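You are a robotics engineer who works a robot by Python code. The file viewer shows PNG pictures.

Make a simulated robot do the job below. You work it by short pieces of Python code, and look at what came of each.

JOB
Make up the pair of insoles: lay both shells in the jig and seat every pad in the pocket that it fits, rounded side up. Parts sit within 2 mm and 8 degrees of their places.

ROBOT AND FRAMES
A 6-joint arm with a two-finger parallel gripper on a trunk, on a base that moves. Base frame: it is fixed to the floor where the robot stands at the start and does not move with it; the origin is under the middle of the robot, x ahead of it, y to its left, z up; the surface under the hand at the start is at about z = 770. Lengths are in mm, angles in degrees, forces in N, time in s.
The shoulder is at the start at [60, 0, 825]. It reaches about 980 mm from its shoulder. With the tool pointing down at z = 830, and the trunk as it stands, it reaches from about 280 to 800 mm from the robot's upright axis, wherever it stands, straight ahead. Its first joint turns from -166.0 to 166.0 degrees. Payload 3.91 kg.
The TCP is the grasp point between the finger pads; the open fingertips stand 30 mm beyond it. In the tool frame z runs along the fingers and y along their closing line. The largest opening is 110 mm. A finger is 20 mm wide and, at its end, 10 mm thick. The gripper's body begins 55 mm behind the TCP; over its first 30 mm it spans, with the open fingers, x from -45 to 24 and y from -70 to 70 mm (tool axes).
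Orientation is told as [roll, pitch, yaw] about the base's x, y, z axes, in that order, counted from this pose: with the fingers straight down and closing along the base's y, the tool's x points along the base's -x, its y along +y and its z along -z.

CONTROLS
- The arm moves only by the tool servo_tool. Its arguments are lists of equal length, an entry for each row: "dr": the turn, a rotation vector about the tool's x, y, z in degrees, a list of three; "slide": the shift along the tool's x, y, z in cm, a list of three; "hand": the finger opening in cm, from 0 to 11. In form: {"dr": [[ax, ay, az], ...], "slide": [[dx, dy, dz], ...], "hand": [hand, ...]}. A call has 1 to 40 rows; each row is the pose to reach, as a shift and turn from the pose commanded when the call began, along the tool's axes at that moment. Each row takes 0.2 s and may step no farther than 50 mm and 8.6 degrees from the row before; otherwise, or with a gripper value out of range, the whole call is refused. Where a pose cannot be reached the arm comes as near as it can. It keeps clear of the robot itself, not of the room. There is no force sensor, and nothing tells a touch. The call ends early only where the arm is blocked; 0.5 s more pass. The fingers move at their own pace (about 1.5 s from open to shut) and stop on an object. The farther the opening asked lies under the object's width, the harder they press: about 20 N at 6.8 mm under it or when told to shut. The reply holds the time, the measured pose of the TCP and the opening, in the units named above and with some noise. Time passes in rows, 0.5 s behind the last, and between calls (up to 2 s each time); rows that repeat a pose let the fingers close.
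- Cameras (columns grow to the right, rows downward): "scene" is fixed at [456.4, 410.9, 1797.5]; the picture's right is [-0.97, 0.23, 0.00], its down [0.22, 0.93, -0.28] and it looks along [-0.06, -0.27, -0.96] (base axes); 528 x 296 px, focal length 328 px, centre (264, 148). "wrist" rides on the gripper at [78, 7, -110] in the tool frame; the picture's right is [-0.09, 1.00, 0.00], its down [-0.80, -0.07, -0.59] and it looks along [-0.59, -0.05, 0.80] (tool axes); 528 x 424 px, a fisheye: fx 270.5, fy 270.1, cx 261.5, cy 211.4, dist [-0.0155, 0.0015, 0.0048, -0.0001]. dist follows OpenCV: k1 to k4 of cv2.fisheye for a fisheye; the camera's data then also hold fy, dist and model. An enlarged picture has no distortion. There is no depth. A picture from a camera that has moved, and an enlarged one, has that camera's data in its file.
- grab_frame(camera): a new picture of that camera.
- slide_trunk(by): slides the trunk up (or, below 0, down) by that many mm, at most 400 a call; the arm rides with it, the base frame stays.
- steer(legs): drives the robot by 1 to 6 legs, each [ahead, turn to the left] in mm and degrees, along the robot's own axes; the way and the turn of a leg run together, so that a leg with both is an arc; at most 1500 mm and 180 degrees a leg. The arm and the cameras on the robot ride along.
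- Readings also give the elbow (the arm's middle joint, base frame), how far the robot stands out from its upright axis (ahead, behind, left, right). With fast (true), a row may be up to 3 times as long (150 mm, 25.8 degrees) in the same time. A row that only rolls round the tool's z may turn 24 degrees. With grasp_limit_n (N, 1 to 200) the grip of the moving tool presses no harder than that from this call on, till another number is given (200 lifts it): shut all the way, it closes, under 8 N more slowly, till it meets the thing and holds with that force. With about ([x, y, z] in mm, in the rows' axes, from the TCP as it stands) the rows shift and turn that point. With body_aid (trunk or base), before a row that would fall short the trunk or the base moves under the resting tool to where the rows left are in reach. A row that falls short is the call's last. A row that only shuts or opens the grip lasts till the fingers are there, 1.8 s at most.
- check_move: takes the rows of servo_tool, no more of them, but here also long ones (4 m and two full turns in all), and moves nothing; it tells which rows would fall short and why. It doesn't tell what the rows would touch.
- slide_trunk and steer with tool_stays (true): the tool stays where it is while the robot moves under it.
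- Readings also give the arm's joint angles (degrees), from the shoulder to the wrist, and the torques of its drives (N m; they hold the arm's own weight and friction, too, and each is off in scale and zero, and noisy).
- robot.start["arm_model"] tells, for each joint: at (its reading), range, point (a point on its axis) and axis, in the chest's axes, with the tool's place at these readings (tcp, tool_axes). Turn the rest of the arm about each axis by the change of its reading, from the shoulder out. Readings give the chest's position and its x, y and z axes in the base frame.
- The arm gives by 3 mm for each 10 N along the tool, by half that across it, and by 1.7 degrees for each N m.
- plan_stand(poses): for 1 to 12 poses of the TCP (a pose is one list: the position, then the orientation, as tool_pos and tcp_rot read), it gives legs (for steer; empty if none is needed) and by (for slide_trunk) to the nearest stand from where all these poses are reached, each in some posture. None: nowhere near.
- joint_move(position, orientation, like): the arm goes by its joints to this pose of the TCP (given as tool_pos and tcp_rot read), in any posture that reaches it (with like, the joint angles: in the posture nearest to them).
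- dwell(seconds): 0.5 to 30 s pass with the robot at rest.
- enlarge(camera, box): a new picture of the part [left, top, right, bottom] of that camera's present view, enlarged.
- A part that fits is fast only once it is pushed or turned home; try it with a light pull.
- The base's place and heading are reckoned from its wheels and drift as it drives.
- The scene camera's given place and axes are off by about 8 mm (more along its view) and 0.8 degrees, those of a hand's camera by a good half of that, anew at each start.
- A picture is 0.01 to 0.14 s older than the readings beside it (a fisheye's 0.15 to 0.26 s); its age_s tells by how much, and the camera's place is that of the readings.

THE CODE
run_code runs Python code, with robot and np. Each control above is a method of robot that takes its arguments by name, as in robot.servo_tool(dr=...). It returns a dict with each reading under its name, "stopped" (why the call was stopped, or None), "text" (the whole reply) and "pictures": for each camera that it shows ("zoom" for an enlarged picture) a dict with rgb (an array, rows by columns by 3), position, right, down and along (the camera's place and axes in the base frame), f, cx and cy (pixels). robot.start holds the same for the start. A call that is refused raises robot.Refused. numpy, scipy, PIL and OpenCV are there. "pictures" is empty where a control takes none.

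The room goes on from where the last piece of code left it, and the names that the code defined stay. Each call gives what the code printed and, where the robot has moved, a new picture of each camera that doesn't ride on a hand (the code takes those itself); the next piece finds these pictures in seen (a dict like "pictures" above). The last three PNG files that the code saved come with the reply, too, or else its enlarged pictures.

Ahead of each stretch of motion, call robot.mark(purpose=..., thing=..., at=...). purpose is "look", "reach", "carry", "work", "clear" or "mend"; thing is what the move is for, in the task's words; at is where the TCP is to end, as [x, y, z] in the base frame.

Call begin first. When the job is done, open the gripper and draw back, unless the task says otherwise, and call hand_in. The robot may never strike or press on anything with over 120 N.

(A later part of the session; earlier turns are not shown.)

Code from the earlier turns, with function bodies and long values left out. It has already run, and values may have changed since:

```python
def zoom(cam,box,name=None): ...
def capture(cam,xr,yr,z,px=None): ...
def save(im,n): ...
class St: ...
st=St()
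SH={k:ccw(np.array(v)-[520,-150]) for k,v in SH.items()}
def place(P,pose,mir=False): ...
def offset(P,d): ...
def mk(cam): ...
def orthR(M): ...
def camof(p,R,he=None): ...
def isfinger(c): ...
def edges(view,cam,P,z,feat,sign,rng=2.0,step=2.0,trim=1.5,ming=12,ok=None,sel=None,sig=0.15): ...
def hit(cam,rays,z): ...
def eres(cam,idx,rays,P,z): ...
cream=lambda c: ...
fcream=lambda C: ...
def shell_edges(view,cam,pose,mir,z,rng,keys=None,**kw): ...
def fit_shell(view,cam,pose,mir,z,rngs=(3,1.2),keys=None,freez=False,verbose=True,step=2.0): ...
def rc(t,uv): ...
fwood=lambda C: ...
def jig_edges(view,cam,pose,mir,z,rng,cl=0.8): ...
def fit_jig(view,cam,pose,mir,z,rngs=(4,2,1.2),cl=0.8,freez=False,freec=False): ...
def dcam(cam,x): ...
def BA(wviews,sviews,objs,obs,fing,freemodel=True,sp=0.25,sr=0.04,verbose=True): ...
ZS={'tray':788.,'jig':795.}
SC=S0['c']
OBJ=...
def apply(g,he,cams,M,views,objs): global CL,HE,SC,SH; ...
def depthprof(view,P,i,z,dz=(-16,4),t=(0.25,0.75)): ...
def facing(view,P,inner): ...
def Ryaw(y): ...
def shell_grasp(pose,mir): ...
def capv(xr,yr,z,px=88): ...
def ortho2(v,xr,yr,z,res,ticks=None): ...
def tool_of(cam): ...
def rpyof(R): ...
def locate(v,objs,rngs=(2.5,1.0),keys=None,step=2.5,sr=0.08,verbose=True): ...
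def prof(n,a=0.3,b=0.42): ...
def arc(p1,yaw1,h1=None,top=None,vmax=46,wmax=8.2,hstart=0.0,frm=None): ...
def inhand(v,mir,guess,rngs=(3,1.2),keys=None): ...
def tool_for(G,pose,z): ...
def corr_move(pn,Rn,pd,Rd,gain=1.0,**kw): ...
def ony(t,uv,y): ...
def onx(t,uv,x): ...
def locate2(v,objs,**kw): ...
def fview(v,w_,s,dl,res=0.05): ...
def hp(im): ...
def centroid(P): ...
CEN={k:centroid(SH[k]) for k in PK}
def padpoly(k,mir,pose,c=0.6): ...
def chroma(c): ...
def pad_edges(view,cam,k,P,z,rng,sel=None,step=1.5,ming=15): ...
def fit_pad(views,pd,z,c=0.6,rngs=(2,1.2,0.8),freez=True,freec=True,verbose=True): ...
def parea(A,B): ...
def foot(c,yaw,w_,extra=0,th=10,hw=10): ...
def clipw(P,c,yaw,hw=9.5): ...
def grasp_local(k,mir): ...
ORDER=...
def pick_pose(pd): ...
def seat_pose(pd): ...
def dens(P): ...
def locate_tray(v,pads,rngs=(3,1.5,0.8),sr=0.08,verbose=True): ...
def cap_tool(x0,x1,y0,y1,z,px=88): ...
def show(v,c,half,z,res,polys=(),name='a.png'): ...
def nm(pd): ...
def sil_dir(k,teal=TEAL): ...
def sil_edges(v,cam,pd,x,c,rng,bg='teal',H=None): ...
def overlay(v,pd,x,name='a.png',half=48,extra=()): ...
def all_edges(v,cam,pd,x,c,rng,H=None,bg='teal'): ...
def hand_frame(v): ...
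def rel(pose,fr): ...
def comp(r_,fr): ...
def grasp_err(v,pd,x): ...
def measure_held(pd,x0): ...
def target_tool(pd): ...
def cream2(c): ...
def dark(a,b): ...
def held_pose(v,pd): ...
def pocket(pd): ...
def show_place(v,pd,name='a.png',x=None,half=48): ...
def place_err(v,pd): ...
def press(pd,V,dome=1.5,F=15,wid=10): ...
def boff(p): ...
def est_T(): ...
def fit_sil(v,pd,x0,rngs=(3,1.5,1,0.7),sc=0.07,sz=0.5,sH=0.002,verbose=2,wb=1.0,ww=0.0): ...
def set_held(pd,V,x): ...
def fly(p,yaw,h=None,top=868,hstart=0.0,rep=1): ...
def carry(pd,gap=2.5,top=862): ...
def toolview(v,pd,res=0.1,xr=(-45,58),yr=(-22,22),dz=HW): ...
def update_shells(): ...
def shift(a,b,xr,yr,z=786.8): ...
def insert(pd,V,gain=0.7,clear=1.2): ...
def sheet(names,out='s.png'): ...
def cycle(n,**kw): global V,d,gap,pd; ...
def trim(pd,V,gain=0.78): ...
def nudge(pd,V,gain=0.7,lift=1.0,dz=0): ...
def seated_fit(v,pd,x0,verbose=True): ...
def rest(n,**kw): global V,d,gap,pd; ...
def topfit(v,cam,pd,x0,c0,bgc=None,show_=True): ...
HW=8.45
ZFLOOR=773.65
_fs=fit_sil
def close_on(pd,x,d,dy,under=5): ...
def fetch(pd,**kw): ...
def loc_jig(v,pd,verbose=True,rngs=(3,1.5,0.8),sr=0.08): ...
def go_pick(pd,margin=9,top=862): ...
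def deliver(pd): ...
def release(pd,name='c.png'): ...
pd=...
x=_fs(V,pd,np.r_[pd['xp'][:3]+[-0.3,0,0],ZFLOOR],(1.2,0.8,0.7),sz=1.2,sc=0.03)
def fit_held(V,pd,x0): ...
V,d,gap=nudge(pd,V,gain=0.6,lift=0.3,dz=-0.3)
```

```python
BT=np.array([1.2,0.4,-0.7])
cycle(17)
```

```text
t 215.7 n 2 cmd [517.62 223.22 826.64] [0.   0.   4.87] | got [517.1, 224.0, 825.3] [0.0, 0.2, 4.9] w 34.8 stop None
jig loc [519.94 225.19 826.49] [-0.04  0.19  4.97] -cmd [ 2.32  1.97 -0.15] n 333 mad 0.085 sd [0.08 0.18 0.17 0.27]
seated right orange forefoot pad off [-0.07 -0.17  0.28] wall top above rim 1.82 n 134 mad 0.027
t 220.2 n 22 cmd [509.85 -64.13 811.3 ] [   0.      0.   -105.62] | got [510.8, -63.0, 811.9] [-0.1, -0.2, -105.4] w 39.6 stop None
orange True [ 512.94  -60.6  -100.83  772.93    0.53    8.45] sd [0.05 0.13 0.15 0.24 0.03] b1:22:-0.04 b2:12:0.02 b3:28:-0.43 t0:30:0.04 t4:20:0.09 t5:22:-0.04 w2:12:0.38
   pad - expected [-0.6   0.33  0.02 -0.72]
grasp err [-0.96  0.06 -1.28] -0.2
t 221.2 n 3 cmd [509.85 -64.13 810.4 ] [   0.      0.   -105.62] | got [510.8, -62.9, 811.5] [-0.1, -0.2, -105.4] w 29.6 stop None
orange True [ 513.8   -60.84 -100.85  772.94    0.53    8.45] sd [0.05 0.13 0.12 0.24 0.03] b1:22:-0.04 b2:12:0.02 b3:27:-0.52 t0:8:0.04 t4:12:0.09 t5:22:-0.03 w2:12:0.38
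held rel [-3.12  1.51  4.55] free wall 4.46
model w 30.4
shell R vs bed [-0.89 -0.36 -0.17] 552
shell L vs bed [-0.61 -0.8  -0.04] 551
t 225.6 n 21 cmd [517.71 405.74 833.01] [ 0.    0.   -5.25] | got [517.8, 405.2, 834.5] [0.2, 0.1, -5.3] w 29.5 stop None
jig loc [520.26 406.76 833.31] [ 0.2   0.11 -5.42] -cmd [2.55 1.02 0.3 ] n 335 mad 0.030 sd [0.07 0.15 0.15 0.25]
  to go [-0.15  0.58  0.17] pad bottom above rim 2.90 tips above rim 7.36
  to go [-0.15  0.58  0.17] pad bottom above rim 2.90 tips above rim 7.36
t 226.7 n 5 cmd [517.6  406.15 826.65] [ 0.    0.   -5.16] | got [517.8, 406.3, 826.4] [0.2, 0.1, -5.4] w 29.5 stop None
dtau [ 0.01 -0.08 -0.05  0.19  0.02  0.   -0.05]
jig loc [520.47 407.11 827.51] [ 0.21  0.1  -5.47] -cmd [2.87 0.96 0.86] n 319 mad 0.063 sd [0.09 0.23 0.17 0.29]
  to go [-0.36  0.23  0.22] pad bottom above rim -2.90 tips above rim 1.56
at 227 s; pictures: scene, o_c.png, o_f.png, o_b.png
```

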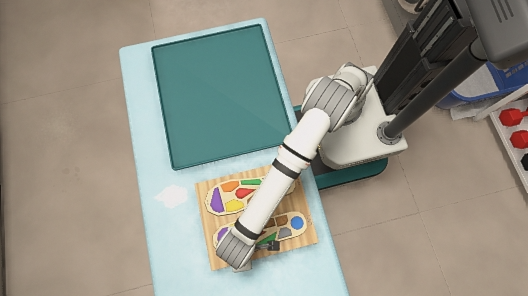

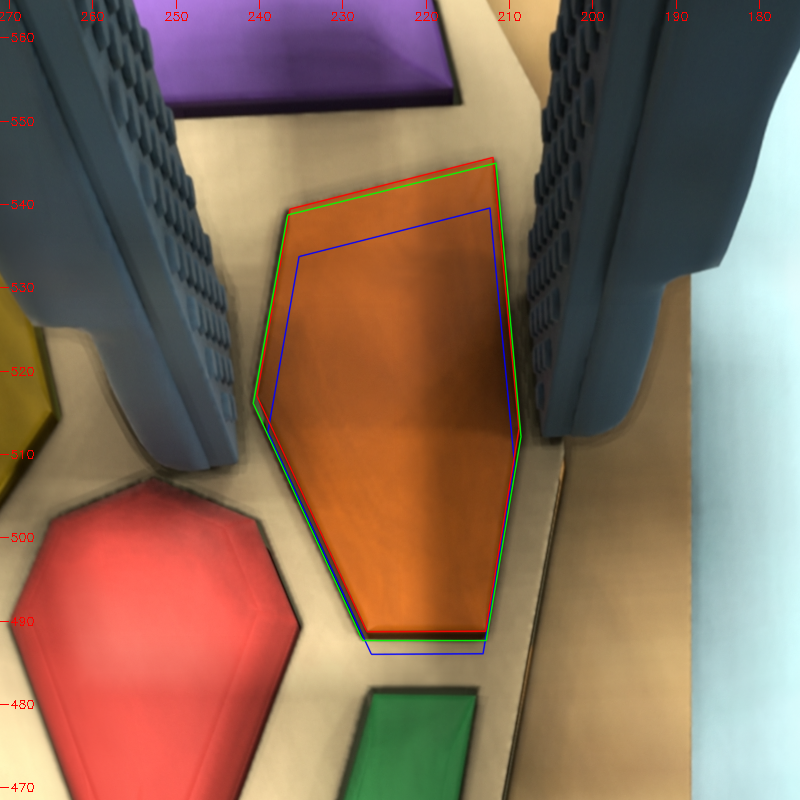

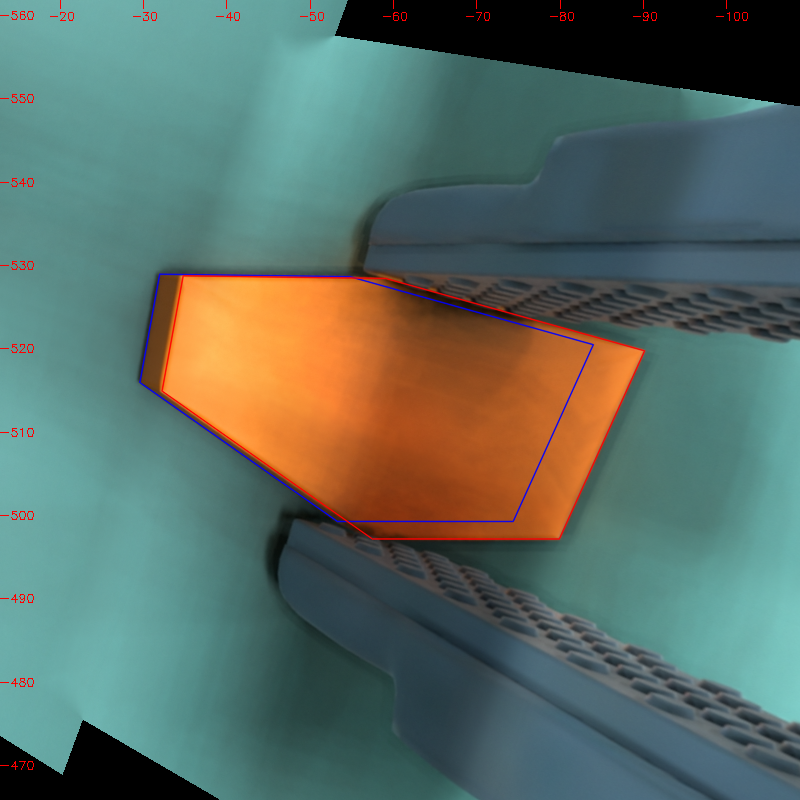

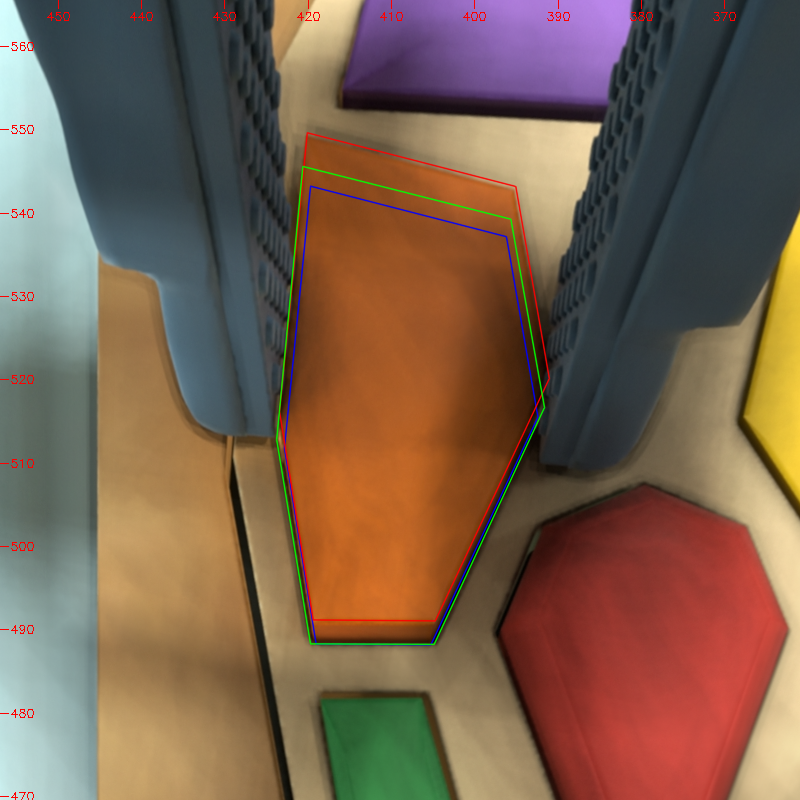

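```python
if release(pd):
    robot.mark(purpose='clear',thing='insoles',at=[470,110,950])
    r=fly(np.array([470,110,950.]),rpyof(st.R)[2],110,top=945,hstart=0.05,rep=0)
    S=update_shells(); SF=capture('scene',(290,635),(175,460),793); SF['c']=SC
    save(ortho2(SF,(290,635),(175,460),794,0.3,ticks=20),'a.png')
    WF=capture('wrist',(310,610),(195,440),793,px=70); WF['T']=est_T(); WF['c']=camof(*WF['T']); WF['cmd']=(st.p.copy(),st.R.copy())
    WOTHER=1; loc_jig(WF,pd,1,(4,2,1,0.8))
    save(ortho2(WF,(290,635),(175,460),794,0.3,ticks=20),'b.png')
```

```text
t 227.5 n 2 cmd [517.6  406.15 826.65] [ 0.    0.   -5.16] | got [518.0, 406.3, 826.2] [0.3, 0.1, -5.0] w 34.6 stop None
jig loc [520.87 407.   826.86] [ 0.28  0.12 -4.96] -cmd [3.27 0.85 0.21] n 321 mad 0.049 sd [0.08 0.21 0.17 0.29]
seated left orange forefoot pad off [-0.21 -0.08  0.51] wall top above rim 2.19 n 134 mad 0.024
t 230.3 n 12 cmd [470. 110. 950.] [ 0.    0.   -5.16] | got [470.4, 110.4, 950.9] [0.2, 0.0, -5.0] w 110.0 stop None
shell R vs bed [-0.89 -0.36 -0.17] 555
shell L vs bed [-0.87 -0.66 -0.01] 557
jig loc [472.67 112.97 950.15] [ 0.1  -0.01 -4.94] -cmd [2.67 2.97 0.15] n 662 mad 0.041 sd [0.03 0.23 0.08 0.29]
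at 230 s; pictures: scene, c.png, a.png, b.png
```

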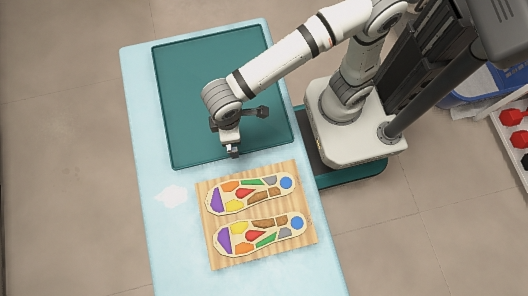

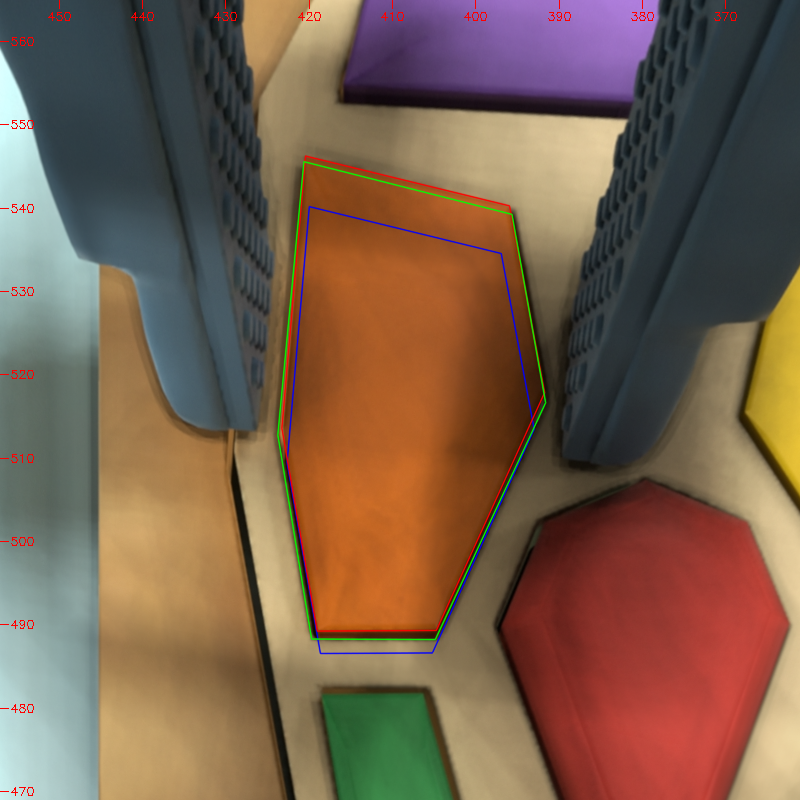

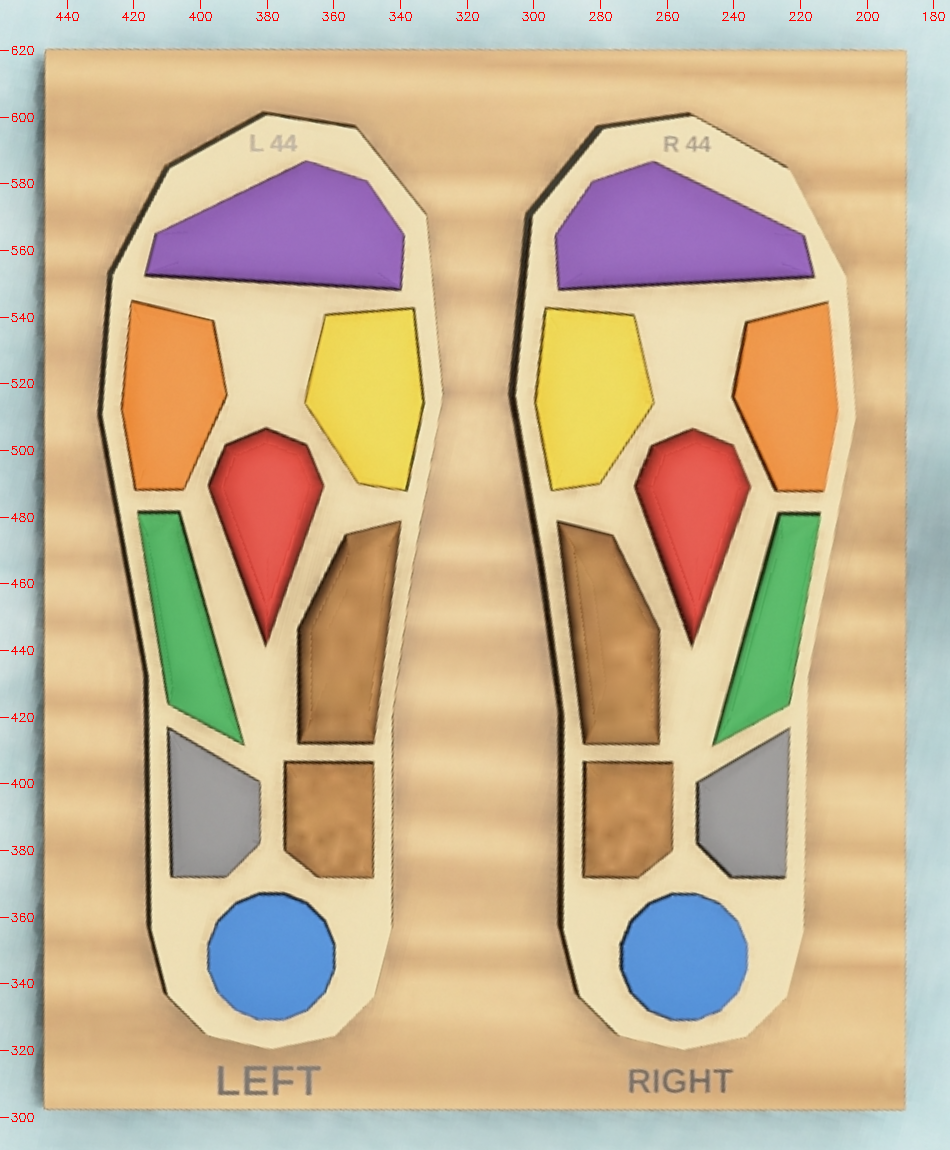

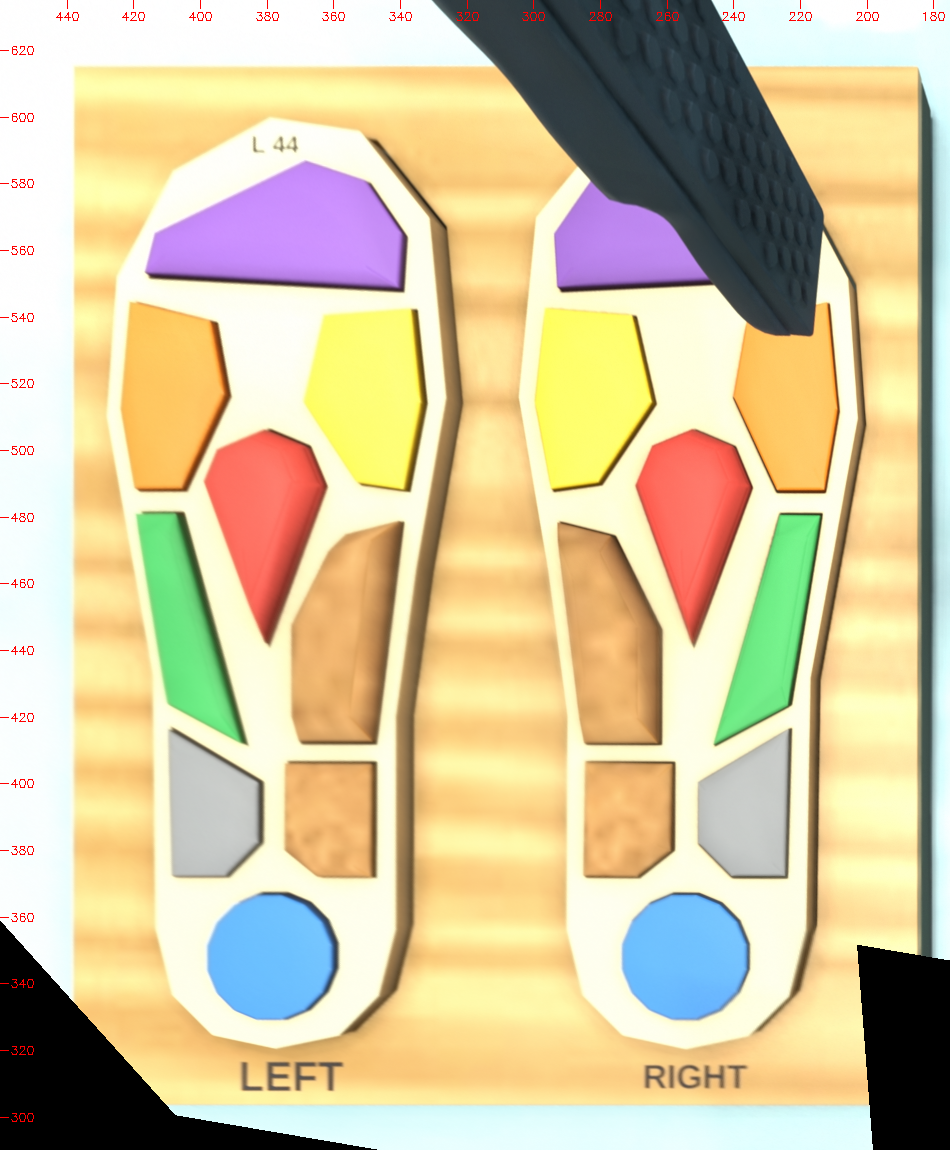

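```python
for q in ORDER:
    t=dict(q); t['pose']=seat_pose(q)
    x,E=fit_pad([SF,WF],t,ZS['seat']+1.4,c=0.55,rngs=(1.2,0.8),verbose=False)
    j=OBJ['JL' if q['mir'] else 'JR']; bed=place(CEN[q['k']][None],j['pose'],q['mir'])[0]
    print('%-26s in pocket %.2f mm %.2f deg | vs bed %.2f mm | wall top above rim %.2f'%(nm(q),np.linalg.norm(x[:2]-t['pose'][:2]),x[2]-t['pose'][2],np.linalg.norm(x[:2]-bed),x[3]-ZS['seat']))
for n in('R','L'):
    o=OBJ[n]; P=place(SH['out'],o['pose'],o['mir']); s,L=facing(WF,P,False)
    for i in np.where((s>0.4)&(L>30))[0]: print(n,i,((P[i]+P[(i+1)%16])/2).round(),[(float(a),b) for a,b in depthprof(WF,P,i,ZS['seat'],dz=(-12,2)) if b>18])
save(zoom('scene',[110,0,420,296])['rgb'],'a.png')
```

```text
right toe pad              in pocket 0.62 mm -0.00 deg | vs bed 0.49 mm | wall top above rim 1.38
left toe pad               in pocket 0.54 mm -0.12 deg | vs bed 0.56 mm | wall top above rim 1.09
right green side pad       in pocket 0.52 mm -0.41 deg | vs bed 1.54 mm | wall top above rim 1.94
left green side pad        in pocket 0.68 mm 0.42 deg | vs bed 1.46 mm | wall top above rim 1.38
right grey pad             in pocket 0.68 mm -0.06 deg | vs bed 0.60 mm | wall top above rim 2.18
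left grey pad              in pocket 0.27 mm 0.29 deg | vs bed 1.11 mm | wall top above rim 1.49
right small cork pad       in pocket 0.45 mm -0.21 deg | vs bed 1.27 mm | wall top above rim 1.88
left small cork pad        in pocket 0.59 mm -0.32 deg | vs bed 1.67 mm | wall top above rim 1.86
right heel pad             in pocket 0.28 mm 0.09 deg | vs bed 0.94 mm | wall top above rim 1.68
left heel pad              in pocket 0.45 mm 0.24 deg | vs bed 1.24 mm | wall top above rim 1.38
right cork arch pad        in pocket 0.52 mm 0.26 deg | vs bed 0.61 mm | wall top above rim 0.22
left cork arch pad         in pocket 0.91 mm 0.22 deg | vs bed 1.26 mm | wall top above rim 2.99
right red teardrop pad     in pocket 0.03 mm 0.06 deg | vs bed 0.97 mm | wall top above rim 0.19
left red teardrop pad      in pocket 0.05 mm 0.04 deg | vs bed 1.09 mm | wall top above rim 1.38
right yellow forefoot pad  in pocket 0.19 mm -0.05 deg | vs bed 1.07 mm | wall top above rim 1.67
left yellow forefoot pad   in pocket 0.33 mm -0.01 deg | vs bed 1.19 mm | wall top above rim 1.59
right orange forefoot pad  in pocket 0.39 mm 0.30 deg | vs bed 1.47 mm | wall top above rim 1.79
left orange forefoot pad   in pocket 0.03 mm 0.52 deg | vs bed 1.10 mm | wall top above rim 1.53
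L 10 [390. 342.] [(-0.3, 163), (-5.0, 28), (-6.7, 144)]
L 11 [471. 335.] [(0.0, 172), (-4.7, 20), (-6.2, 142)]
L 12 [544. 330.] [(-0.2, 199), (-4.7, 21), (-5.5, 23), (-6.7, 170)]
at 230 s; pictures: a.png
```

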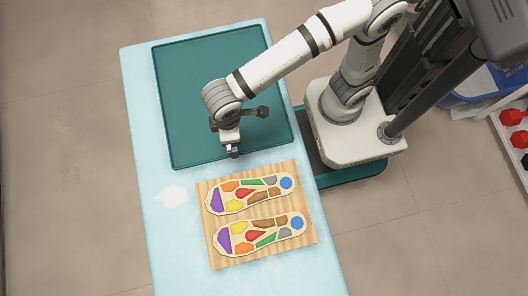

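Request:
hand_in()

```text
Handed in.
```

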